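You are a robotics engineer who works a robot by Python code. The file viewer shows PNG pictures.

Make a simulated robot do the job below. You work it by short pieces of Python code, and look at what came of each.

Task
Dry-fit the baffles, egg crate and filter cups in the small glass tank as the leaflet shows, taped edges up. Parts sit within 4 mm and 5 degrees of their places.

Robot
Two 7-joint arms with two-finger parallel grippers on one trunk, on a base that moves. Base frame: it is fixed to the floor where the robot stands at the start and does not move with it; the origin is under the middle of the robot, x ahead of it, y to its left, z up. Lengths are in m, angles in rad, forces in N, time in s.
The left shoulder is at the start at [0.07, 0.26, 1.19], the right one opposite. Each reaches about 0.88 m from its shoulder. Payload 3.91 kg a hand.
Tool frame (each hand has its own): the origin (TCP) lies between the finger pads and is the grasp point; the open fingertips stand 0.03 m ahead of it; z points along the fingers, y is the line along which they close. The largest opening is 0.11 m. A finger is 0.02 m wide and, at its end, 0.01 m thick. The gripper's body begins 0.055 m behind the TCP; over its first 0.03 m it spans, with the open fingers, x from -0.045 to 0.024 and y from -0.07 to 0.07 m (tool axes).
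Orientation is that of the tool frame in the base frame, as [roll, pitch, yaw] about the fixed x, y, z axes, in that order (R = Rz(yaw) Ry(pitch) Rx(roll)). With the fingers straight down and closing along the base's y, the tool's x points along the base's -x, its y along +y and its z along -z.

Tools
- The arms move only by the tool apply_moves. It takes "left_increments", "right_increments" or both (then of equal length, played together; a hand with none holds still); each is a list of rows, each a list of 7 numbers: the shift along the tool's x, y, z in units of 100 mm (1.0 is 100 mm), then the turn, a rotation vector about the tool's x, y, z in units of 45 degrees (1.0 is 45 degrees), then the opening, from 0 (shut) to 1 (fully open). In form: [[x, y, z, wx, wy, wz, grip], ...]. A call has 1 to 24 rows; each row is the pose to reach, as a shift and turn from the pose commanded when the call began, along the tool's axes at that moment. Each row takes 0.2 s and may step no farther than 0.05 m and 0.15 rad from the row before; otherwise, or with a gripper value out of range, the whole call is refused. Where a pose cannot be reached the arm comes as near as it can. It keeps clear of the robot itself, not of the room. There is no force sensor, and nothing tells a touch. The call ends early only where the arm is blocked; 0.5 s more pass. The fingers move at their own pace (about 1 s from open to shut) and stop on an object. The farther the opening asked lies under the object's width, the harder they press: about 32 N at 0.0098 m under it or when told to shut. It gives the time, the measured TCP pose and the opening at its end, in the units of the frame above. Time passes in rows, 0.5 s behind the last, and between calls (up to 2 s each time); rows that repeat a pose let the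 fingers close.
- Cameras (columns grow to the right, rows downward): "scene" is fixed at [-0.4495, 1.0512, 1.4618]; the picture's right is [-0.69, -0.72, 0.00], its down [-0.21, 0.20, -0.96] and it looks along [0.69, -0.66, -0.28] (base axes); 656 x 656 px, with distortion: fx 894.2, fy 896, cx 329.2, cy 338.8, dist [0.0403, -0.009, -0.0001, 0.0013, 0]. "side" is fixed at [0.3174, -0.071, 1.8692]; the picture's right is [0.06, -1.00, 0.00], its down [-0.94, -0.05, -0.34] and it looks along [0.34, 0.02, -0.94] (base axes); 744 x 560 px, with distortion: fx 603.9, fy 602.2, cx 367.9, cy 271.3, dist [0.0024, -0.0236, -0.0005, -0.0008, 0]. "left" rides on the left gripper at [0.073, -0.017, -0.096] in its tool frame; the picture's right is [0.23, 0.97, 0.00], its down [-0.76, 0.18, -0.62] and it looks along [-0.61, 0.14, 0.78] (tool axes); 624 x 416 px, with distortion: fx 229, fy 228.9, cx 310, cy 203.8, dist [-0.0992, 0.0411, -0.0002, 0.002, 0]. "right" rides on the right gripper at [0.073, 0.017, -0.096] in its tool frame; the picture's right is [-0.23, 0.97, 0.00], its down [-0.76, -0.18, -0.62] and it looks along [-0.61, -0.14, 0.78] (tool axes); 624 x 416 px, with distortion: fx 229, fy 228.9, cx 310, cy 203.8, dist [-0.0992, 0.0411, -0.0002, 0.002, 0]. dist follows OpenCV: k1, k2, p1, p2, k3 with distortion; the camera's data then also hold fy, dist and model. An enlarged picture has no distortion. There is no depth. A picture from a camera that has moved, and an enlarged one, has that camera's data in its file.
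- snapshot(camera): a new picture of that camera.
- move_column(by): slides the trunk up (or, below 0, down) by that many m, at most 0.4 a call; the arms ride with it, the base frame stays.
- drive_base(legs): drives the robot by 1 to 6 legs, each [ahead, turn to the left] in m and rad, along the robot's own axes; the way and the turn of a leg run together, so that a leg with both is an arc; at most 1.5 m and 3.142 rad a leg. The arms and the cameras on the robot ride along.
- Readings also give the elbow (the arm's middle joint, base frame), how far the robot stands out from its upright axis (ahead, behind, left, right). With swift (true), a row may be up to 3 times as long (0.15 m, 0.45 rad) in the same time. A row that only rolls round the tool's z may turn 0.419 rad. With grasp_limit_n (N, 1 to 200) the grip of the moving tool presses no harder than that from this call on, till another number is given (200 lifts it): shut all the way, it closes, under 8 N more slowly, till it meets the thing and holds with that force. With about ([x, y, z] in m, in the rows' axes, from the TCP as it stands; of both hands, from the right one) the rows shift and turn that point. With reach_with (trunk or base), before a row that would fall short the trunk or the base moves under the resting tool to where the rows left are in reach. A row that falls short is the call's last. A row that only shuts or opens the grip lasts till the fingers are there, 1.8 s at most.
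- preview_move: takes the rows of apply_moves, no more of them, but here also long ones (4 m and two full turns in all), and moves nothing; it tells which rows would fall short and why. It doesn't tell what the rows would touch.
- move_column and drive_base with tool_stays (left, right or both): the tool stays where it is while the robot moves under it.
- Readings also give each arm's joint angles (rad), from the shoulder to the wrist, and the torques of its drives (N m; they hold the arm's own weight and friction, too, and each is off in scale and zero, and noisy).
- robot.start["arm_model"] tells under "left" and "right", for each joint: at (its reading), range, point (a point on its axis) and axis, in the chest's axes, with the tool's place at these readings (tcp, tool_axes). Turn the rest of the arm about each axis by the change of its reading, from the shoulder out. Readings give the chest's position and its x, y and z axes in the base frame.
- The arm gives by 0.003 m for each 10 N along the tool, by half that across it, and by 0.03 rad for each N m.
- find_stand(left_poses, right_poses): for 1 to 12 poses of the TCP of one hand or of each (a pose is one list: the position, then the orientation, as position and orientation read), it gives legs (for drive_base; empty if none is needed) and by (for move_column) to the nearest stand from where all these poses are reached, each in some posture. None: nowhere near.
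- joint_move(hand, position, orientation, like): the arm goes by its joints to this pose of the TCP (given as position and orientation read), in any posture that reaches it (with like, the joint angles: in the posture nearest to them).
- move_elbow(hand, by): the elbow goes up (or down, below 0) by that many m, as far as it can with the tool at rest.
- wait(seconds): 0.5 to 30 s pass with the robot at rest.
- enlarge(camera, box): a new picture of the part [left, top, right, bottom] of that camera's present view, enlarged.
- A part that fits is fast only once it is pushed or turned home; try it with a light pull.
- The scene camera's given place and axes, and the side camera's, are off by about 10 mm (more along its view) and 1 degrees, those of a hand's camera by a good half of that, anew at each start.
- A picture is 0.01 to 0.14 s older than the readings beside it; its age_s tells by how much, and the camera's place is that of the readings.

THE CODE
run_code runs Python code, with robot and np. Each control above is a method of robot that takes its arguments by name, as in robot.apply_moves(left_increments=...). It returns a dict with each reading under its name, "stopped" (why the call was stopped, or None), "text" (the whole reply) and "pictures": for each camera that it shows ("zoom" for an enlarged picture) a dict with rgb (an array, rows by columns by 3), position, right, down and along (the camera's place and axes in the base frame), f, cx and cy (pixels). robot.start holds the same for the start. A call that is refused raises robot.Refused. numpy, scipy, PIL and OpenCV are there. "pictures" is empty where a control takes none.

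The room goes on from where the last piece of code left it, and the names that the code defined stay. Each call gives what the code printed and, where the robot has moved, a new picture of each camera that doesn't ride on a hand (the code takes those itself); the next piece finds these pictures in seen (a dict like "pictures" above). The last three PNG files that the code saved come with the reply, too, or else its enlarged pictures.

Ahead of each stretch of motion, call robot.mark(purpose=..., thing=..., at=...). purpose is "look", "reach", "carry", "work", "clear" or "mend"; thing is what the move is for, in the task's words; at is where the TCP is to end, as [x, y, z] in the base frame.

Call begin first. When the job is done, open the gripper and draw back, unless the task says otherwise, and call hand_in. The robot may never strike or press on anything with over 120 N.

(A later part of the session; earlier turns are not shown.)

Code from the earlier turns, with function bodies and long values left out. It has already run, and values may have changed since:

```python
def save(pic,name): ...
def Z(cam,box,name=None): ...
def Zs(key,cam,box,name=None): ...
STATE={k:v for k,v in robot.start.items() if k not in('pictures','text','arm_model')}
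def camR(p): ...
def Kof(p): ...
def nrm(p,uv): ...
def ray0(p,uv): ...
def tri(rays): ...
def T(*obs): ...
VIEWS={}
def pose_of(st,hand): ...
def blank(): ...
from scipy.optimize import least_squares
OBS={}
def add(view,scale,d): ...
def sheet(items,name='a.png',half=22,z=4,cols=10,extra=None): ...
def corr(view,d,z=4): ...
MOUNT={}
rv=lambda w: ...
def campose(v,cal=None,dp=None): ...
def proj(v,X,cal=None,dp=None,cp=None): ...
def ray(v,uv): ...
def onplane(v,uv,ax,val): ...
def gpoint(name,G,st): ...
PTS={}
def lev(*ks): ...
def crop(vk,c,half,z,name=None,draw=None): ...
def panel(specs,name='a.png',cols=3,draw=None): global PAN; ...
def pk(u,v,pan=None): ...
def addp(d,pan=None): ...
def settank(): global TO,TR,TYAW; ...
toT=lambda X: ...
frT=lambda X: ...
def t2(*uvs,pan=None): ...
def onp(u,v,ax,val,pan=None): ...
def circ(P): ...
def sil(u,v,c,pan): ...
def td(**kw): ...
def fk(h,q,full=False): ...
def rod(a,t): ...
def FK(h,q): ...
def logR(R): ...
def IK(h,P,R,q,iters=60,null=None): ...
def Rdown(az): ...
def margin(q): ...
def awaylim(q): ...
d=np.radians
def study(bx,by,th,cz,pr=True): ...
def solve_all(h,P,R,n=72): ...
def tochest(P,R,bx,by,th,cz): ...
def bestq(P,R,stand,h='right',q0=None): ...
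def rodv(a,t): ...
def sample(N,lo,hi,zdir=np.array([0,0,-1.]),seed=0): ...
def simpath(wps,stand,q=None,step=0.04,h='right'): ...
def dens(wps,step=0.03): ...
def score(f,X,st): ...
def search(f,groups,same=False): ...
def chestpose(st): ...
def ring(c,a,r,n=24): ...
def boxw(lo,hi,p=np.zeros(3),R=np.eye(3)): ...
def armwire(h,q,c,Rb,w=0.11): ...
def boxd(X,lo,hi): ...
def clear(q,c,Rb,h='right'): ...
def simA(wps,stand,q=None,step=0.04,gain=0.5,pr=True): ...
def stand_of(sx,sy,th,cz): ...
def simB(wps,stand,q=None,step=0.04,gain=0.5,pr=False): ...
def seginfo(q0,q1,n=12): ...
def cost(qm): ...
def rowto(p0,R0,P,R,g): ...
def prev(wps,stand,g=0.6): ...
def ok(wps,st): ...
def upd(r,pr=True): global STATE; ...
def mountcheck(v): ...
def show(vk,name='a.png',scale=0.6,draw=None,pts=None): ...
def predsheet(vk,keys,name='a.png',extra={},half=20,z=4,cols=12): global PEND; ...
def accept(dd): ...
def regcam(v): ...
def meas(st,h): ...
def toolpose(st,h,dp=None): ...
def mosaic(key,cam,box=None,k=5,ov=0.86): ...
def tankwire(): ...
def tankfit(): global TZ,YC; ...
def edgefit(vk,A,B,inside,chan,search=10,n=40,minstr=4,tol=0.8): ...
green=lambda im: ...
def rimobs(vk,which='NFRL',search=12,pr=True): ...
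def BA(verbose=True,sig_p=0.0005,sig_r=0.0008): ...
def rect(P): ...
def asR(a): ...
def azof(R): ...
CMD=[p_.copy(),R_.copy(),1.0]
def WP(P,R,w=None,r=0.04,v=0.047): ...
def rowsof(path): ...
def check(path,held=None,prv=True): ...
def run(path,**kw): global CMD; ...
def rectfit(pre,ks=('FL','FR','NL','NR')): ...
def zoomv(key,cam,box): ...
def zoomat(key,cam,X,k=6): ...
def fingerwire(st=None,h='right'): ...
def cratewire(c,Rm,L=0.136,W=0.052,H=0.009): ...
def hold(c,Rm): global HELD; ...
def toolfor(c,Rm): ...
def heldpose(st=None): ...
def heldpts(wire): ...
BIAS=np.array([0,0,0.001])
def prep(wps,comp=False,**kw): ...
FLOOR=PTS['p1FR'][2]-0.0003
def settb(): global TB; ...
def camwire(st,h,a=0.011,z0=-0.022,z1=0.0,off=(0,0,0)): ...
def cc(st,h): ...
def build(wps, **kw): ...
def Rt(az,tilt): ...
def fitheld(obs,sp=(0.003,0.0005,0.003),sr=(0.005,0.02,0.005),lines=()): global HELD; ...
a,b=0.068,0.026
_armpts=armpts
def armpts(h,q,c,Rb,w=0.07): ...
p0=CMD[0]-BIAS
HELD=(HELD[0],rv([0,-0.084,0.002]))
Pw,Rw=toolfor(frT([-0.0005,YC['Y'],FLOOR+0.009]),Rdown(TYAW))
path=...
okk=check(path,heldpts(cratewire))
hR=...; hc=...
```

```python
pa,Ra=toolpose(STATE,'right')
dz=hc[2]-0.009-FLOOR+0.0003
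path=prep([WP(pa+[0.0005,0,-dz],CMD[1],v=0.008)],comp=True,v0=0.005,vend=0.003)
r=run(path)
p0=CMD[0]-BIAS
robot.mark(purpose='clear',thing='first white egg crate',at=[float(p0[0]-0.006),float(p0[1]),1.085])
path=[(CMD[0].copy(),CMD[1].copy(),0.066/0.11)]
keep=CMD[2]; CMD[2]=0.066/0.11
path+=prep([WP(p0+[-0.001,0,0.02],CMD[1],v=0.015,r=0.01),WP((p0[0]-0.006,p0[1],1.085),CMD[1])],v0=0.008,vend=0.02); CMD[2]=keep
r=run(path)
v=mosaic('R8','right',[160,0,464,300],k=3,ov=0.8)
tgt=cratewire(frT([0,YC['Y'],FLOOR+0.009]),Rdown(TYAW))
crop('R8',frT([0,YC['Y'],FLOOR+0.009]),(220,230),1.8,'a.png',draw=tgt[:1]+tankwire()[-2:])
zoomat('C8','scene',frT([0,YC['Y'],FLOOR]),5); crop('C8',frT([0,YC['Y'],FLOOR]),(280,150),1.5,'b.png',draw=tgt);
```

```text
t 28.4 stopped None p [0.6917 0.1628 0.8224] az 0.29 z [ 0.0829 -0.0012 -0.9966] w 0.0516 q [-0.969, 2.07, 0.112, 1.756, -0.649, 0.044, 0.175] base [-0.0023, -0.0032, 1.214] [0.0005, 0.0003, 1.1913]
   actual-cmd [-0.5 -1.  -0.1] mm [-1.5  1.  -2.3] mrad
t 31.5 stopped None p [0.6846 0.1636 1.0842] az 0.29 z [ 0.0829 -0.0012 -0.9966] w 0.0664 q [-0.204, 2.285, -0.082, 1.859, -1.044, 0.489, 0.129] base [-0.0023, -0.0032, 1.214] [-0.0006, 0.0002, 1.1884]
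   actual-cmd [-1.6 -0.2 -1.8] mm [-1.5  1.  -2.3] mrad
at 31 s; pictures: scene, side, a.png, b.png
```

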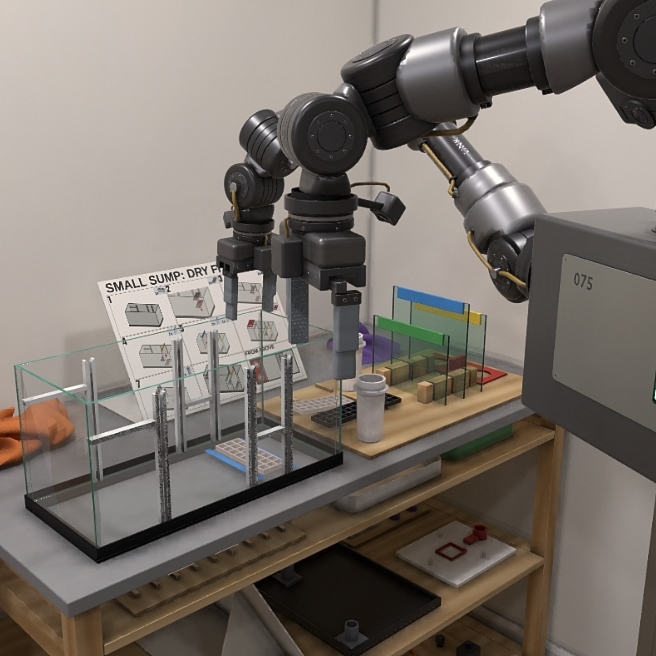

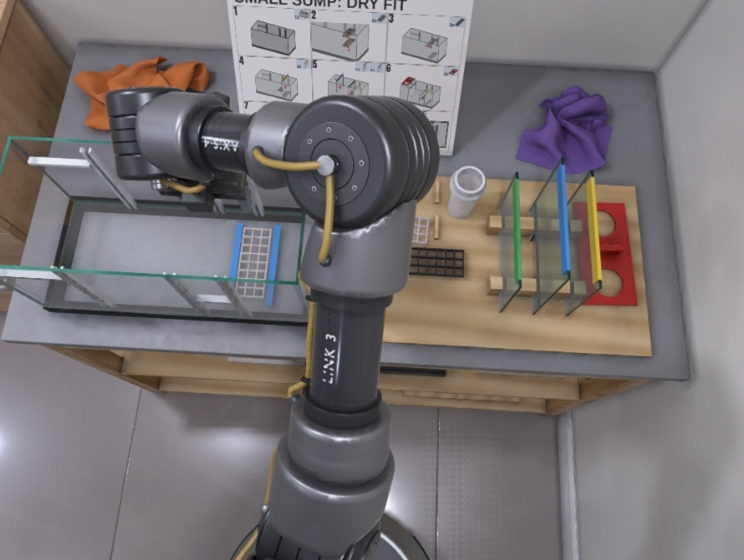

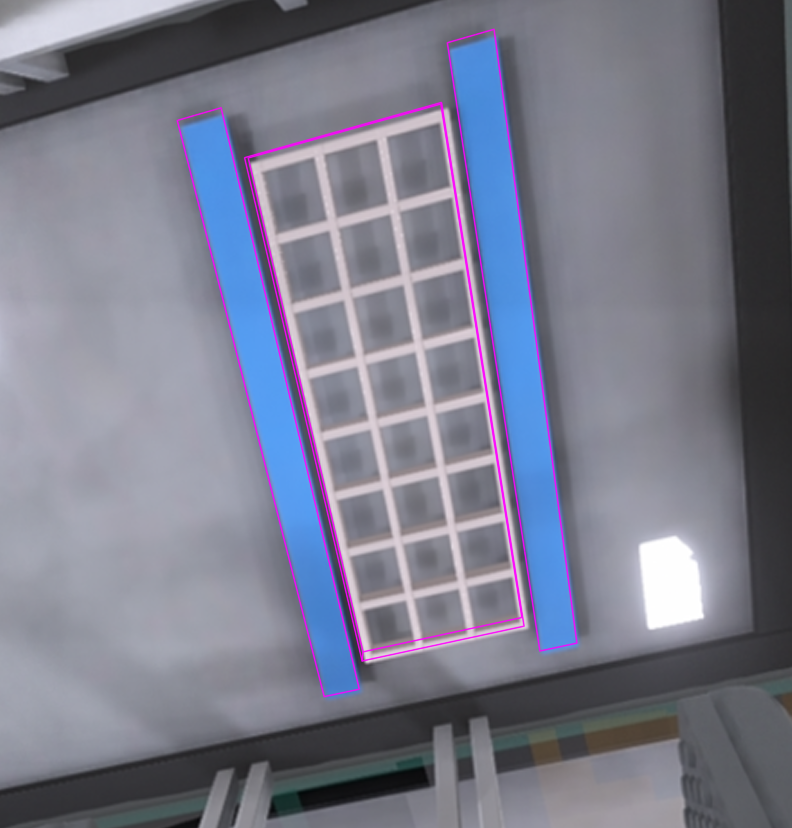

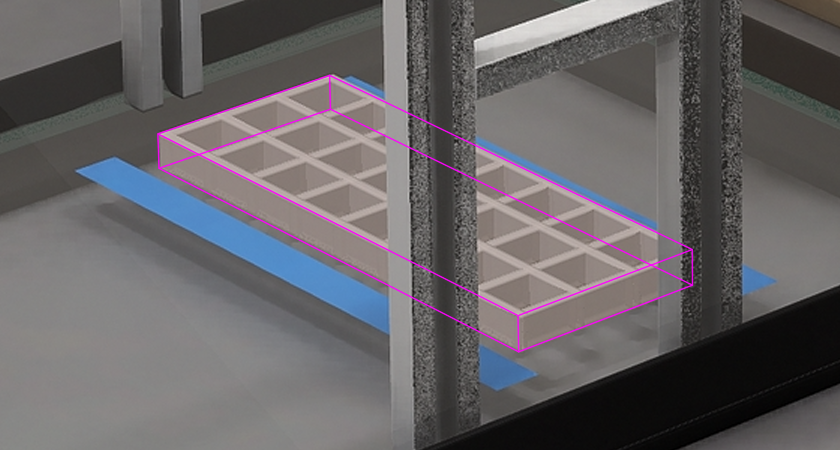

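```python
_,(vk,x0,y0,z)=crop('R8',frT([0,YC['Y'],FLOOR+0.009]),(220,230),1.8)
for k,uv in dict(p2FL=(180,123),p2FR=(222,112.5),p1FL=(449.5,46),p1FR=(496,34.5),p1NR=(578,644)).items(): OBS[('R8',k)]=np.array(uv)/z+[x0,y0]
sd=BA(False); tankfit(); settb(); FLOOR=PTS['p1FR'][2]-0.0003; BOARD=PTS['bNL'][2]
def crateframe(pre):
    c,l,w=rectfit(pre); x=l/np.linalg.norm(l); y=-w-x*(x@-w); y/=np.linalg.norm(y); return c,np.c_[x,y,np.cross(x,y)]
c2,R2=crateframe('w2'); print(c2,R2,BOARD,FLOOR)
def crategrip(c,Rm,tilt=5,depth=0.0077):
    Rg=Rm@rv([0,d(tilt),0]); tip=c+depth*Rm[:,2]; return tip-0.03*Rg[:,2],Rg
g2,Rg2=crategrip(c2,R2); print(g2,Rg2[:,2],azof(Rg2))
path=prep([WP((0.75,-0.04,1.085),Rt(-65,2),0.0588,r=0.07),WP((g2[0],g2[1],0.96),Rg2,r=0.06),WP(g2+[0,0,0.022],Rg2)],vend=0.006)
okk=check(path)
if okk:
    robot.mark(purpose='reach',thing='second white egg crate',at=g2.tolist())
    r=run(path)
    v=mosaic('R9','right',[110,0,520,300],k=3,ov=0.8)
    ck,Rk=crateframe('k')
    P,R=toolpose(STATE,'right'); fw=[s+(g2-P)*[0,0,1] for s in fingerwire()]
    show('R9','a.png',0.9,draw=cratewire(c2,R2)[:1]+cratewire(ck,Rk,L=0.203)[:1]+fw); print(P-g2,logR(R@Rg2.T))
```

```text
rms 0.56 big: []
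tank centre [0.6937 0.2855 0.    ] yaw 0.005123557630336259
{'Y': np.float64(-0.12191506398640226), 'G': np.float64(-0.04607029517620052), 'U': np.float64(0.12202972500008528)} 0.0019859288985009105
[ 0.7838 -0.0906  0.8043] [[-0.0555 -0.9984  0.0064]
 [-0.9928  0.0559  0.1057]
 [-0.1059 -0.0005 -0.9944]] 0.7886972349562104 0.7914017439629023
[ 0.7838 -0.0904  0.8266] [ 0.0015  0.0187 -0.9998] -93.20311444450824
rows 17 arm (0.049, 'cam', 'cupF', [0.784, -0.09, 0.85]) fingers/load (0.035, 'tank', [0.734, 0.012, 1.085]) q [ 0.49  1.85 -1.3   1.47 -0.78  0.32  1.07]
every row is in reach
t 35.3 stopped None p [ 0.7824 -0.0892  0.8475] az -93.16 z [-0.0017  0.0171 -0.9999] w 0.0585 q [0.578, 1.836, -1.34, 1.47, -0.829, 0.3, 1.049] base [-0.0023, -0.0032, 1.214] [-0.0007, 0.0001, 1.1888]
   actual-cmd [-1.4  1.2 -2.1] mm [-1.6  3.2  0.8] mrad
[-0.0014  0.001   0.0222] [-0.0007  0.0033  0.0016]
at 35 s; pictures: scene, side, a.png
```

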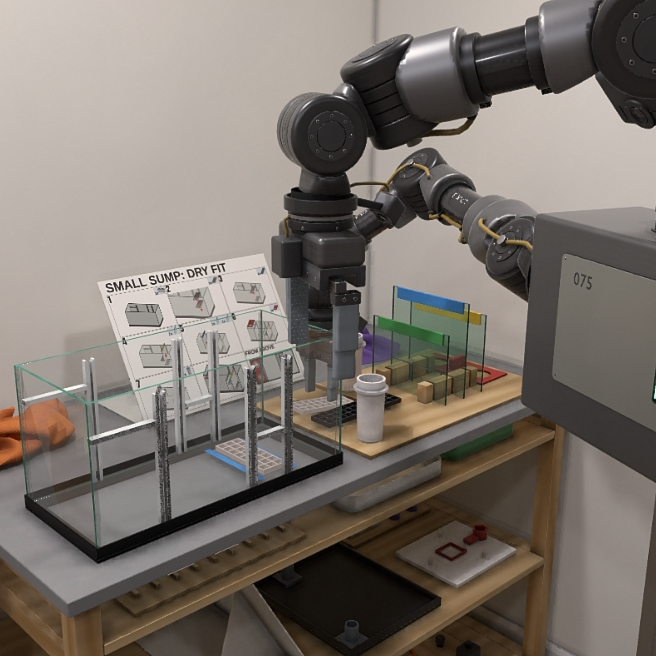

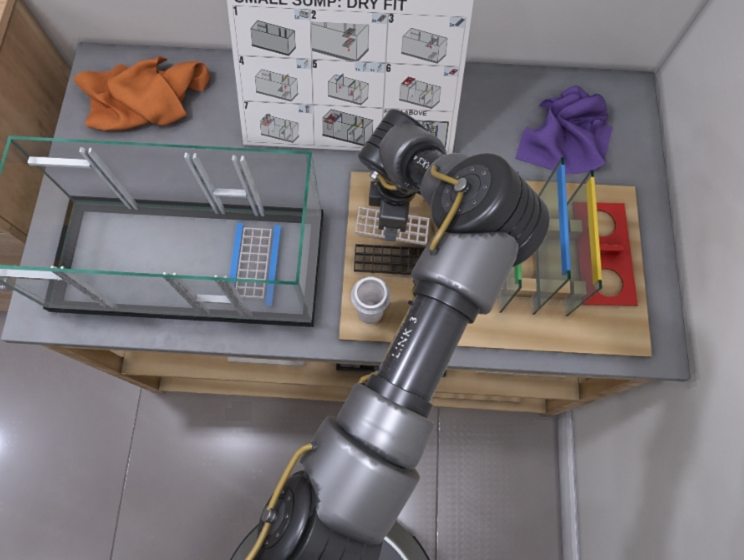

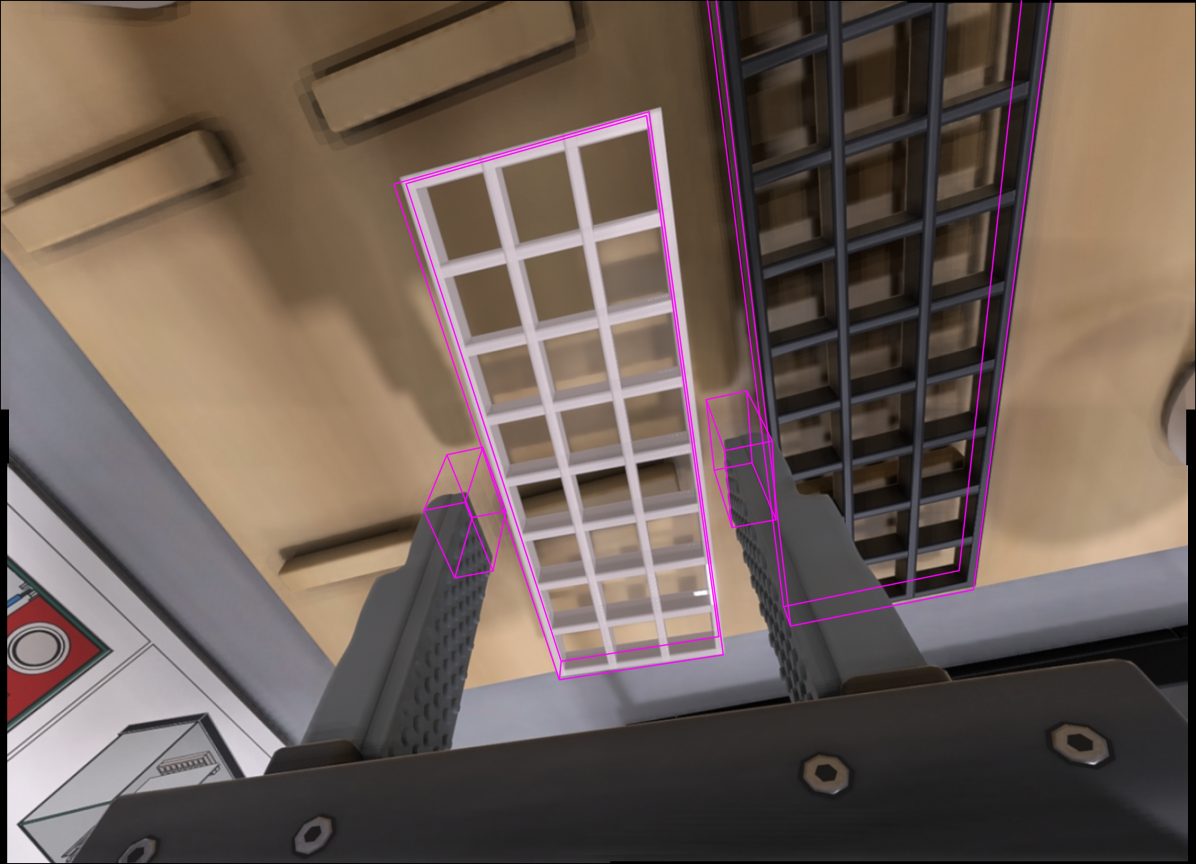

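```python
add('R9',1/0.9,dict(w2FR=(399.5,178.5),w2NR=(661,108),w2NL=(722.5,654),w2FL=(559,679),kNL=(975,587)))
sd=BA(False); tankfit(); settb(); FLOOR=PTS['p1FR'][2]-0.0003; BOARD=PTS['bNL'][2]
c2,R2=crateframe('w2'); g2,Rg2=crategrip(c2,R2); print(c2,g2,azof(Rg2),toolpose(STATE,'right')[0])
path=prep([WP(g2,Rg2,v=0.01)],comp=True,v0=0.006,vend=0.004); path+=[(path[-1][0],path[-1][1],0.0)]
r=run(path)
v=mosaic('R10','right',[160,0,464,300],k=3,ov=0.8)
hold(c2,R2); hc,hR=heldpose()
show('R10','a.png',0.7,draw=cratewire(hc,hR)[:1])
```

```text
rms 0.60 big: [(('S0', 'w2NR'), [0.6, 3.0])]
tank centre [0.6937 0.2854 0.    ] yaw 0.0049548950407607905
{'Y': np.float64(-0.12189446548784019), 'G': np.float64(-0.046058977130246676), 'U': np.float64(0.12201373617464668)} 0.0019338136097435399
[ 0.7831 -0.0907  0.805 ] [ 0.7834 -0.0902  0.8274] -93.77348714306707 [ 0.7828 -0.0892  0.8488]
t 37.4 stopped None p [ 0.7833 -0.0896  0.8268] az -93.62 z [-0.0134  0.0039 -0.9999] w 0.0515 q [0.564, 1.789, -1.368, 1.422, -0.805, 0.302, 1.052] base [-0.0023, -0.0032, 1.214] [-0.0009, 0.0001, 1.1888]
   actual-cmd [-1.2  1.8 -1.5] mm [-4.4 -1.4  2.6] mrad
held [0.0008 0.     0.0222] [-0.001  -0.0904  0.0025]
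at 37 s; pictures: scene, side, a.png
```

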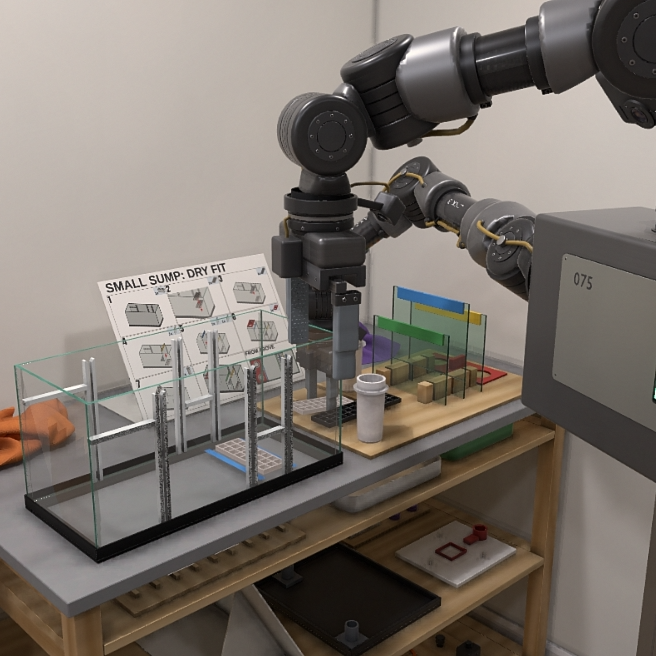

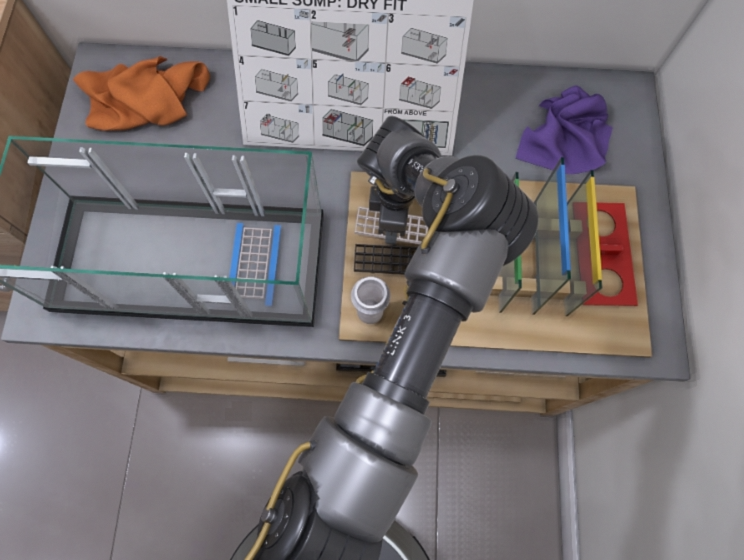

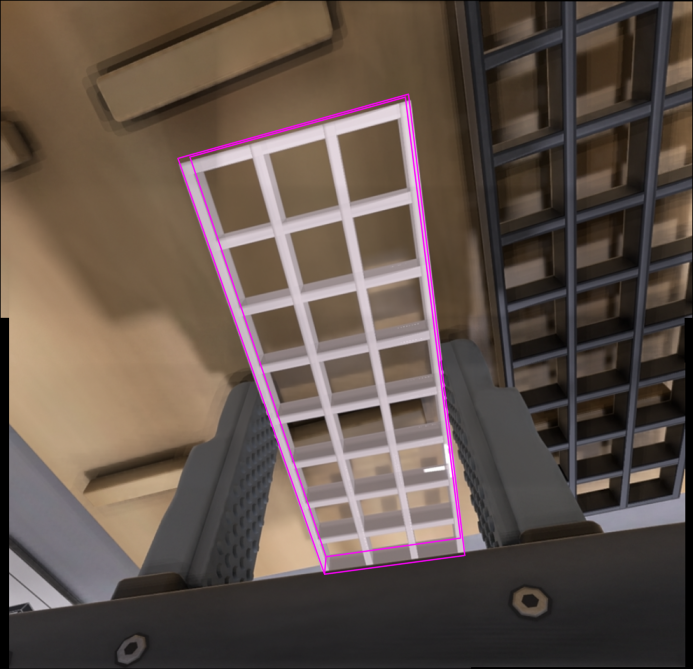

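```python
fitheld([('R10',q,(np.array(uv)+0.5)/0.7-0.5) for q,uv in[((a,-b,0),(179.5,162)),((a,b,0),(410,98)),((-a,b,0),(465,553)),((-a,-b,0),(325,572))]],sp=(0.003,0.0005,0.001),sr=(0.003,0.005,0.004))
Pw,Rw=toolfor(frT([0.0005,YC['Y'],FLOOR+0.018]),Rdown(TYAW)); print(Pw,azof(Rw),Rw[:,2])
p0=CMD[0]-BIAS
path=prep([WP(p0+[0,0,0.025],CMD[1],v=0.02,r=0.01),WP((p0[0]-0.01,p0[1]-0.005,0.99),CMD[1],r=0.05),WP((0.745,-0.05,1.09),Rt(-62,3),r=0.06),WP((Pw[0]-0.007,Pw[1],1.10),Rw,r=0.04),WP(Pw+[0,0,0.012],Rw,v=0.042)],vmax=0.046,v0=0.008)
okk=check(path,heldpts(cratewire))
if okk and len(path)<=24:
    robot.mark(purpose='carry',thing='second white egg crate',at=Pw.tolist())
    r=run(path)
    v=mosaic('R11','right',[110,0,520,300],k=3,ov=0.8)
    hc,hR=heldpose(); print(toT(hc),azof(hR),hR[:,2])
    show('R11','a.png',0.7,draw=cratewire(hc,hR)[:1]+tankwire()[-2:])
    zoomat('C11','scene',hc,5); crop('C11',hc,(280,150),1.5,'b.png',draw=cratewire(hc,hR));
```

```text
held [-0.      0.0003  0.0229] [-0.0005 -0.0823  0.002 ] res [ 0.7 -0.5 -0.8 -0.1 -0.6  0.8  0.7  0.4]
[0.6929 0.1637 0.8322] 0.39744471780949486 [ 0.0822  0.001  -0.9966]
rows 25 arm (0.009, 'cam', 'tank', [0.693, 0.164, 0.857]) fingers/load (0.0226, 'cupF', [0.778, -0.094, 0.937]) q [-0.86  2.1   0.03  1.78 -0.65  0.08  0.18]
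every row is in reach
at 37 s; pictures: scene, side
```

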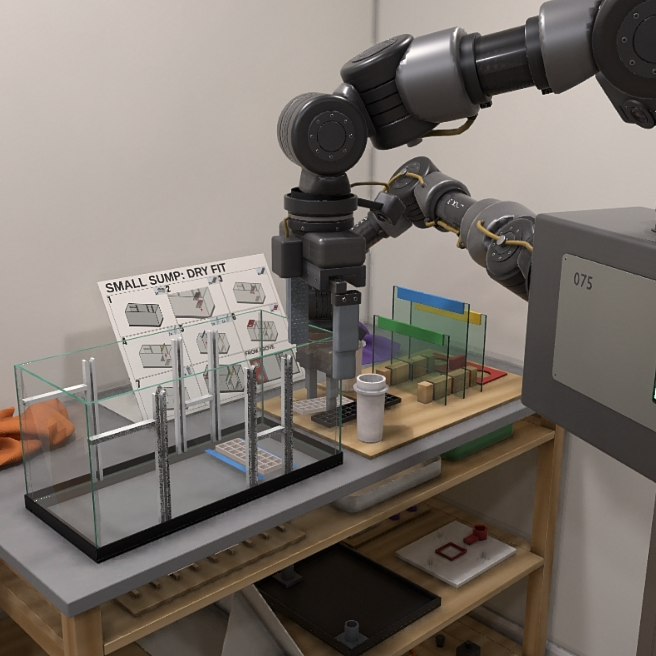

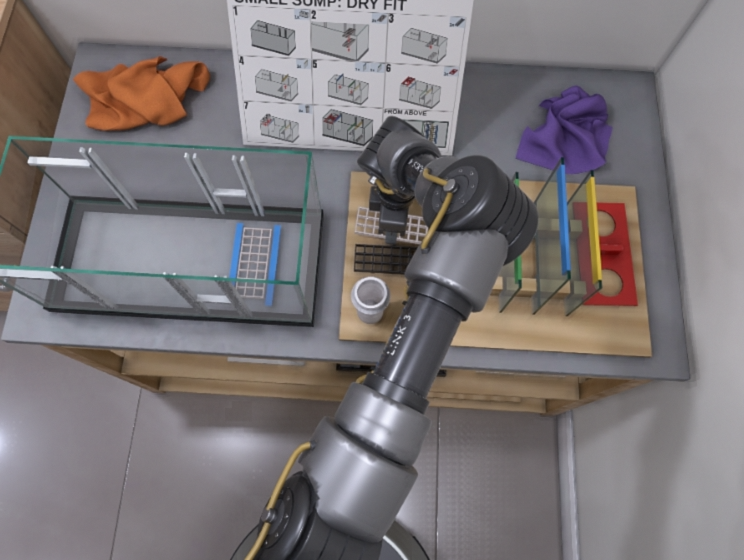

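```python
path=prep([WP(p0+[0,0,0.02],CMD[1],v=0.025,r=0.01),WP((p0[0]-0.01,p0[1]-0.005,0.99),CMD[1],r=0.05),WP((0.745,-0.05,1.088),Rt(-62,3),r=0.06),WP((Pw[0]-0.007,Pw[1],1.097),Rw,r=0.04),WP(Pw+[0,0,0.012],Rw,v=0.045)],vmax=0.0475,v0=0.01)
okk=check(path,heldpts(cratewire))
if okk and len(path)<=24:
    robot.mark(purpose='carry',thing='second white egg crate',at=Pw.tolist())
    r=run(path)
    v=mosaic('R11','right',[110,0,520,300],k=3,ov=0.8)
    hc,hR=heldpose(); print(toT(hc),azof(hR),hR[:,2])
    show('R11','a.png',0.7,draw=cratewire(hc,hR)[:1]+tankwire()[-2:])
    zoomat('C11','scene',hc,5); crop('C11',hc,(280,150),1.5,'b.png',draw=cratewire(hc,hR));
```

```text
rows 24 arm (0.009, 'cam', 'tank', [0.693, 0.164, 0.858]) fingers/load (0.0232, 'cupF', [0.78, -0.094, 0.916]) q [-0.86  2.1   0.03  1.78 -0.65  0.08  0.18]
every row is in reach
t 42.8 stopped None p [0.6934 0.1609 0.8452] az 0.29 z [ 0.0829 -0.0022 -0.9966] w 0.0515 q [-0.857, 2.086, 0.038, 1.787, -0.668, 0.079, 0.182] base [-0.0023, -0.0032, 1.214] [0.0016, 0.0004, 1.1884]
   actual-cmd [ 0.5 -2.8 -0. ] mm [-3.  -0.8 -2.2] mrad
[ 0.0011 -0.1242  0.8225] 0.11284701921455709 [ 0.0004 -0.0027 -1.    ]
at 43 s; pictures: scene, side, a.png, b.png
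```

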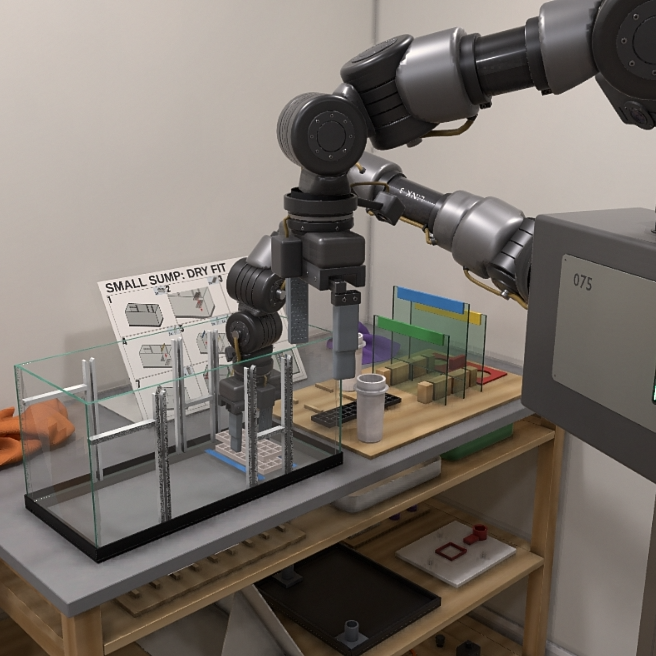

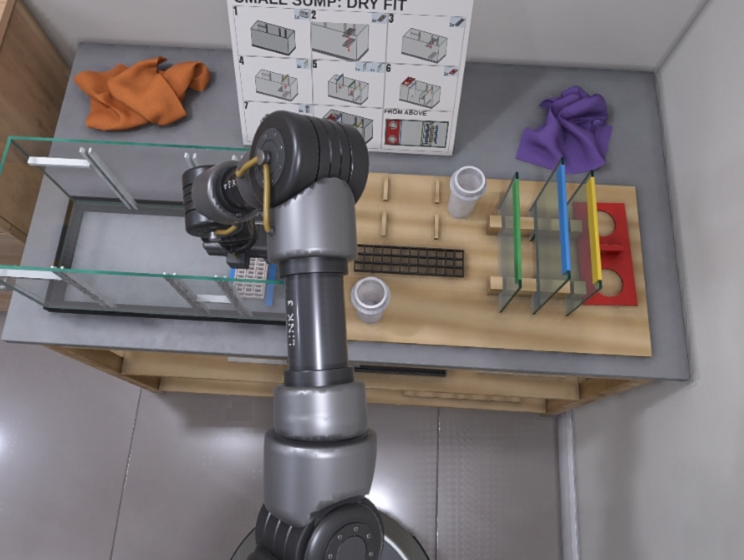

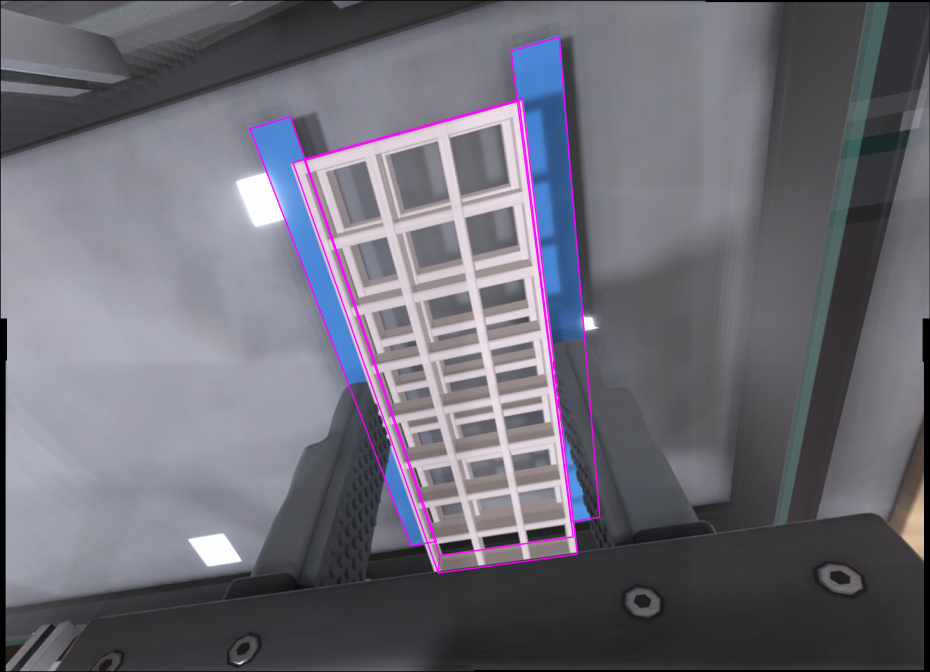

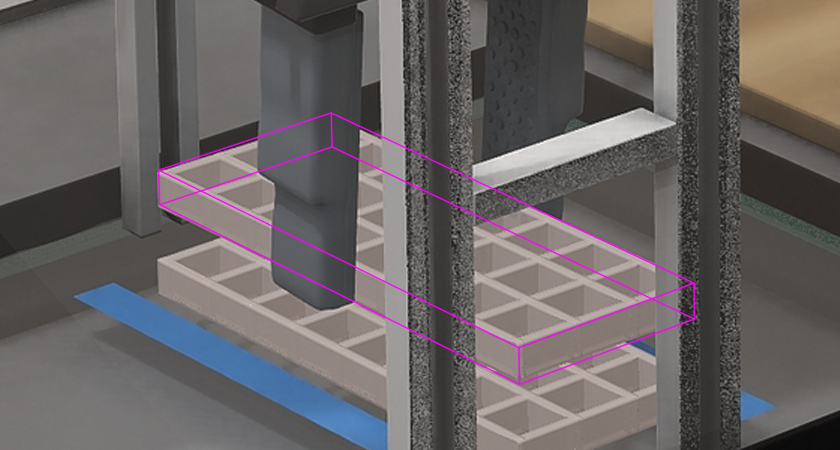

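```python
pa,Ra=toolpose(STATE,'right')
dlt=frT([0,YC['Y']-0.0003,FLOOR+0.018-0.0002])-hc; print(dlt)
path=prep([WP(pa+dlt*[1,1,0.5],CMD[1],v=0.008,r=0.003),WP(pa+dlt,CMD[1],v=0.006)],comp=True,v0=0.005,vend=0.003)
r=run(path)
def release(thing,w,ztop,dx=0.0,dy=0.0,extra=None):
    p0=CMD[0]-BIAS
    robot.mark(purpose='clear',thing=thing,at=[float(p0[0]+dx),float(p0[1]+dy),ztop])
    path=[(CMD[0].copy(),CMD[1].copy(),w/0.11)]
    keep=CMD[2]; CMD[2]=w/0.11
    path+=prep([WP(p0+[0,0,0.02],CMD[1],v=0.015,r=0.01),WP((p0[0]+dx,p0[1]+dy,ztop),CMD[1])],v0=0.008,vend=0.02); CMD[2]=keep
    return run(path)
r=release('second white egg crate',0.068,1.085,dx=-0.006)
v=mosaic('R12','right',[160,0,464,300],k=3,ov=0.8)
tgt=cratewire(frT([0,YC['Y'],FLOOR+0.018]),Rdown(TYAW))
crop('R12',frT([0,YC['Y'],FLOOR+0.009]),(200,210),1.5,'a.png',draw=tgt[:1]+tankwire()[-2:])
zoomat('C12','scene',frT([0,YC['Y'],FLOOR]),5); crop('C12',frT([0,YC['Y'],FLOOR+0.01]),(280,150),1.5,'b.png',draw=tgt);
```

```text
[-0.0011  0.002  -0.0133]
t 43.7 stopped None p [0.6921 0.166  0.8313] az 0.29 z [ 0.0829 -0.0022 -0.9966] w 0.0515 q [-0.916, 2.093, 0.066, 1.772, -0.642, 0.065, 0.19] base [-0.0023, -0.0032, 1.214] [0.0018, 0.0006, 1.1884]
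   actual-cmd [ 0.3  0.3 -0.6] mm [-3.  -0.8 -2.2] mrad
t 46.2 stopped None p [0.6861 0.1642 1.0855] az 0.29 z [ 0.0849 -0.0022 -0.9964] w 0.0686 q [-0.208, 2.311, -0.113, 1.859, -0.998, 0.503, 0.14] base [-0.0023, -0.0032, 1.214] [0.0012, 0.0007, 1.1889]
   actual-cmd [ 0.3 -1.5 -0.5] mm [-3.  -2.8 -2.2] mrad
at 46 s; pictures: scene, side, a.png, b.png
```

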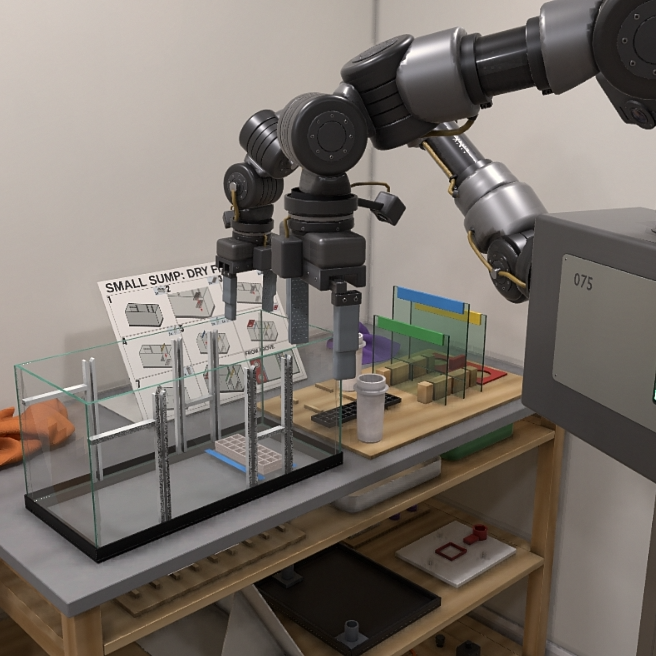

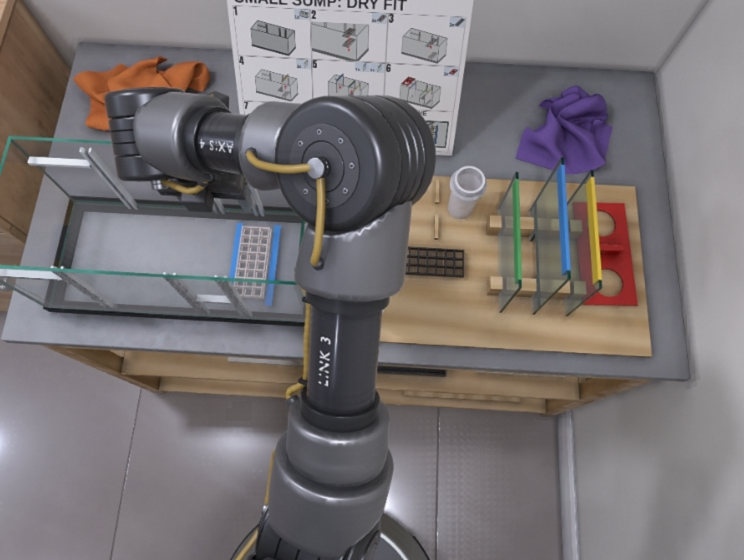

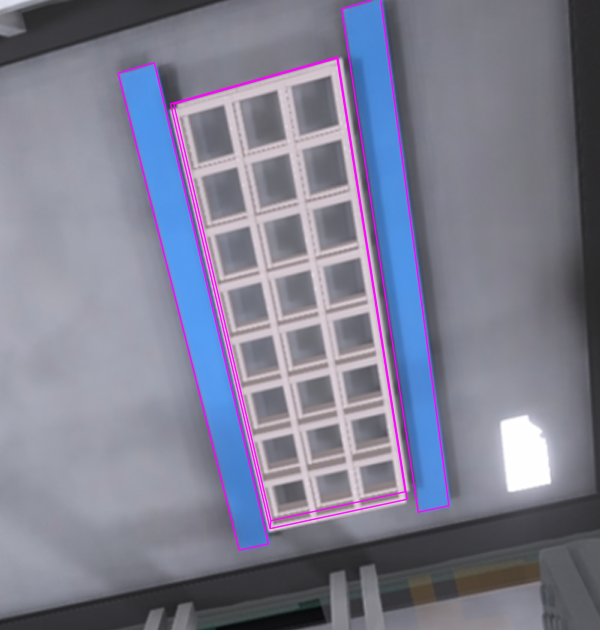

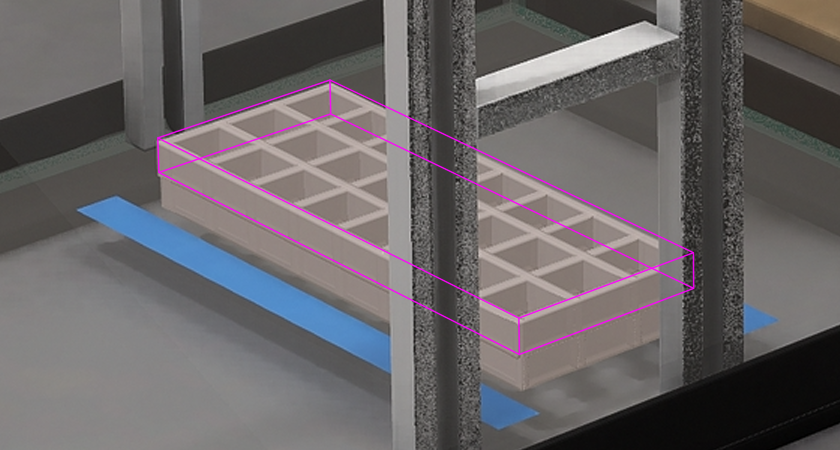

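```python
ck,Rk=crateframe('k'); Rk=Rdown(d(azof(Rk))); gk,Rgk=crategrip(ck,Rk,5,0.0135); print(ck,gk,azof(Rk),BOARD)
path=prep([WP((0.71,-0.06,1.085),Rt(-65,5),0.072,r=0.08),WP((gk[0],gk[1],0.96),Rgk,r=0.06),WP(gk+[0,0,0.025],Rgk,r=0),WP(gk,Rgk,v=0.015)],vend=0.004,acc=0.016)
okk=check(path)
kw=lambda c,R:cratewire(c,R,L=0.203)
if okk and len(path)<24:
    robot.mark(purpose='reach',thing='black egg crate',at=gk.tolist())
    path+=[(path[-1][0],path[-1][1],0.0)]
    r=run(path)
    v=mosaic('R13','right',[160,0,464,300],k=3,ov=0.8)
    hold(ck,Rk); hc,hR=heldpose()
    show('R13','a.png',0.9,draw=kw(hc,hR)[:1])
```

```text
[ 0.7145 -0.1247  0.8064] [ 0.7145 -0.1221  0.8228] -89.59923715487102 0.7887172602034248
rows 18 arm (0.011, 'body', 'cupN', [0.715, -0.122, 0.847]) fingers/load (0.0255, 'cupN', [0.715, -0.122, 0.847]) q [ 0.57  1.9  -1.5   1.74 -0.72  0.1   1.12]
every row is in reach
t 51.3 stopped None p [ 0.7135 -0.1226  0.8244] az -89.55 z [-0.0039 -0.0869 -0.9962] w 0.0517 q [0.654, 1.895, -1.543, 1.731, -0.768, 0.096, 1.1] base [-0.0023, -0.0032, 1.214] [0.0002, 0.0004, 1.1904]
   actual-cmd [-1.  -0.5  0.6] mm [0.2 4.6 0.4] mrad
held [ 0.0005 -0.0008  0.018 ] [ 0.0043 -0.0877  0.0019]
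at 51 s; pictures: scene, side, a.png
```

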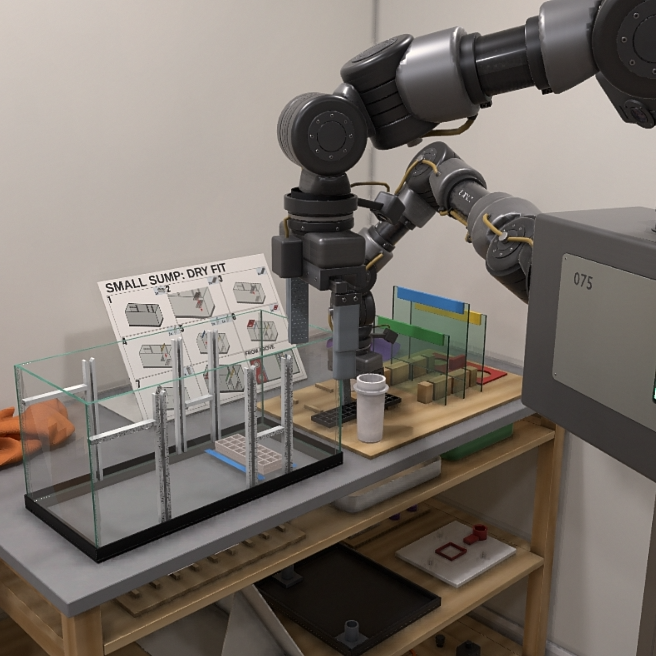

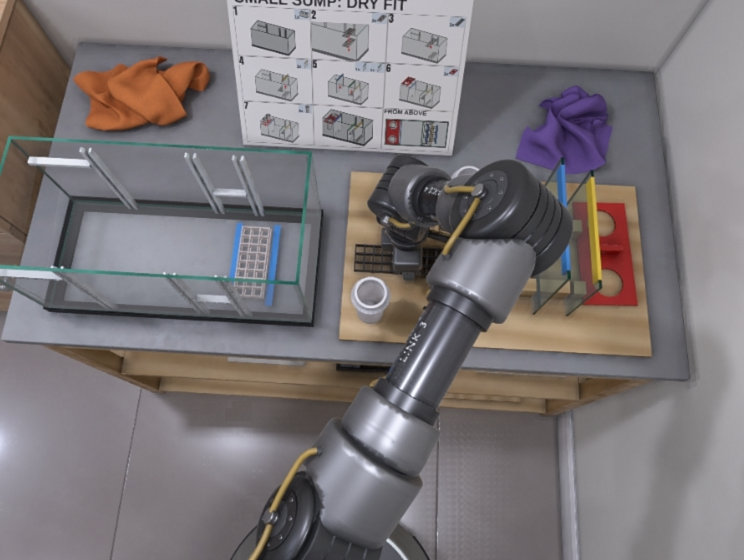

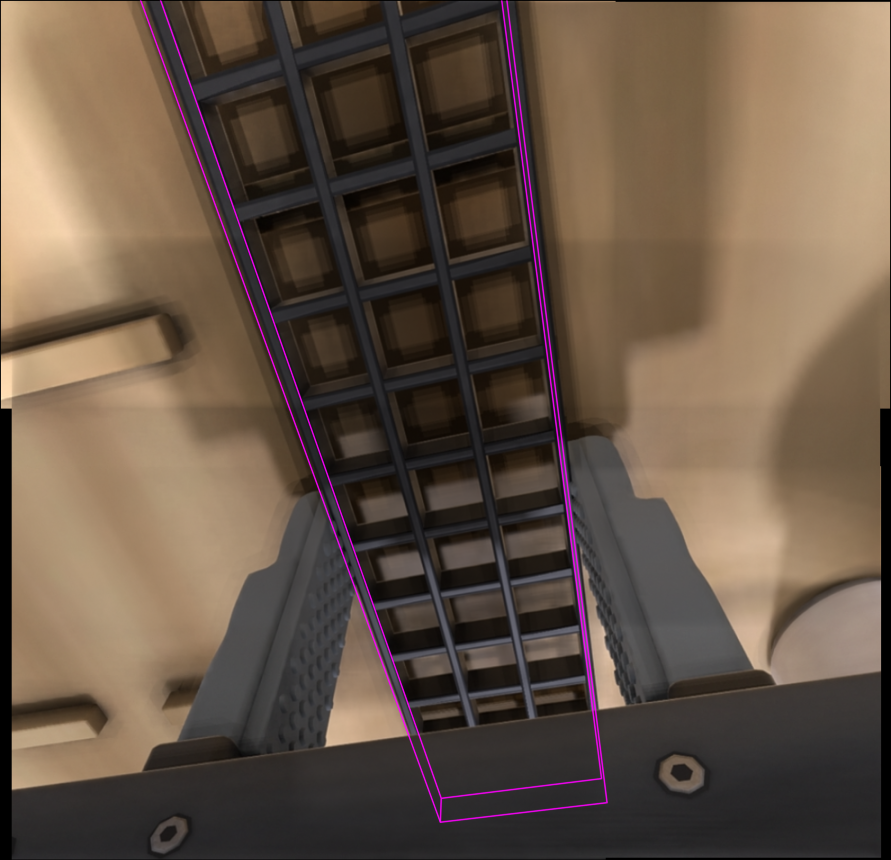

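```python
HELD=(HELD[0]*[1,0,1],rv([0,-0.0877,0.001]))
hc,hR=heldpose(); pitch=0.01675
KP=[(i*pitch,s*pitch/2,0) for i in(5,4,2,0,-2) for s in(-1,1)]
V=VIEWS['R13']; V['raw']=V['rgb'].copy(); V['rgb']=(255*(V['raw']/255.)**0.6).astype(np.uint8)
its=[('R13',f'{q[0]:.3f},{q[1]:.3f}',proj(V,hc+hR@np.array(q))) for q in KP]
sheet(its,'a.png',half=30,z=3,cols=10)
```

```text
at 51 s; pictures: a.png
```

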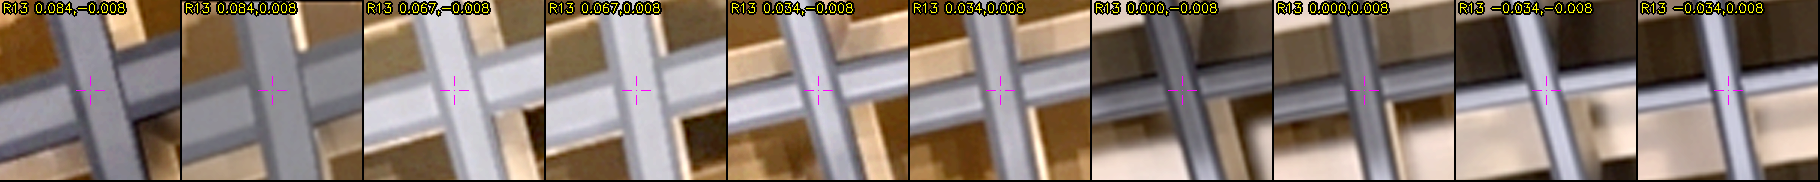

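```python
YK=(YC['Y']+YC['G'])/2; RIMZ=1.018+TZ; LEDGEK=0.882+TZ
Pk,Rk2=toolfor(frT([0,YK,LEDGEK+0.009]),Rdown(TYAW)); print(Pk,azof(Rk2),Rk2[:,2],RIMZ,LEDGEK)
Ph=Pk+[0,0,RIMZ+0.007-LEDGEK]
p0=CMD[0]-BIAS
path=prep([WP(p0+[0.002,0,0.03],CMD[1],v=0.025,r=0.01),WP((p0[0]+0.005,p0[1]-0.005,1.02),CMD[1],r=0.05),WP((0.71,-0.06,1.095),Rt(-65,5),r=0.06),WP((Pk[0],Pk[1],1.09),Rk2,r=0.03),WP(Ph,Rk2,v=0.02)],v0=0.01,vend=0.005)
okk=check(path,heldpts(kw))
if okk and len(path)<=24:
    robot.mark(purpose='carry',thing='black egg crate',at=Pk.tolist())
    r=run(path)
    hc,hR=heldpose(); print(toT(hc),YK,azof(hR),hR[:,2])
```

```text
[0.692  0.2014 0.9108] 0.34133769939737835 [ 0.0876  0.0005 -0.9962] 1.0199338136097436 0.8839338136097435
rows 20 arm (0.012, 'body', 'cupN', [0.716, -0.122, 0.84]) fingers/load (0.0087, 'tank', [0.692, 0.201, 1.055]) q [-0.38  2.35 -0.08  1.8  -0.86  0.48  0.21]
every row is in reach
t 55.8 stopped None p [0.6925 0.2016 1.0535] az 0.23 z [ 0.0899  0.001  -0.996 ] w 0.0517 q [-0.391, 2.32, -0.028, 1.792, -0.923, 0.466, 0.194] base [-0.0023, -0.0032, 1.214] [0.0002, -0.0011, 1.1893]
   actual-cmd [ 0.5  0.2 -1.3] mm [ 0.6 -2.3 -1.9] mrad
[ 0.0005 -0.0838  1.0356] -0.08397672130904343 0.17493479753453195 [ 0.0023  0.0006 -1.    ]
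at 56 s; pictures: scene, side
```

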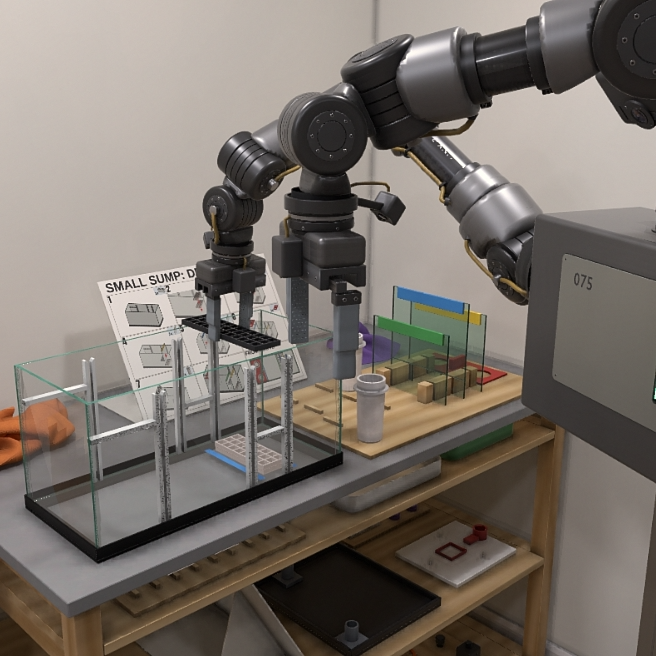

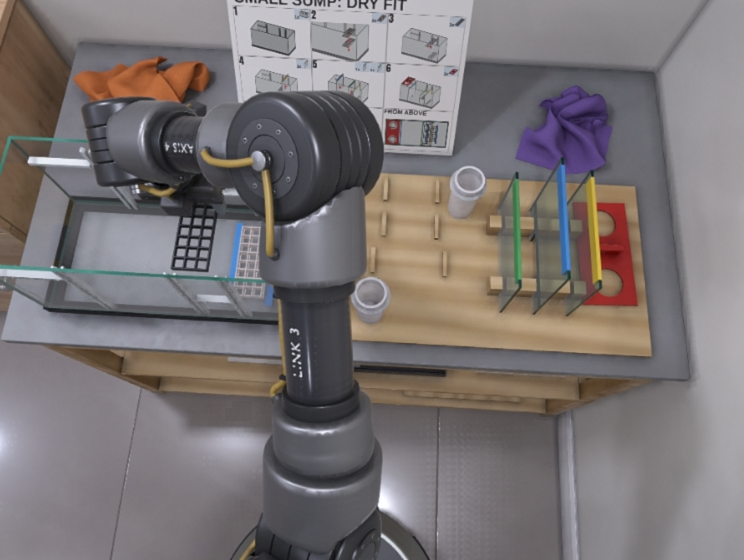

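```python
zoomat('C14','scene',hc,5); zoomat('S14','side',frT([-0.06,YK,1.03]),6)
N=frT([-0.1,YK,1.03]); F=frT([0.1,YK,1.03])
panel([('C14',F,(110,70),4),('C14',N,(110,70),4),('S14',N,(150,70),2.93)],'a.png',cols=2,draw=kw(hc,hR)+tankwire()[:1]);
```

```text
at 56 s; pictures: a.png
```

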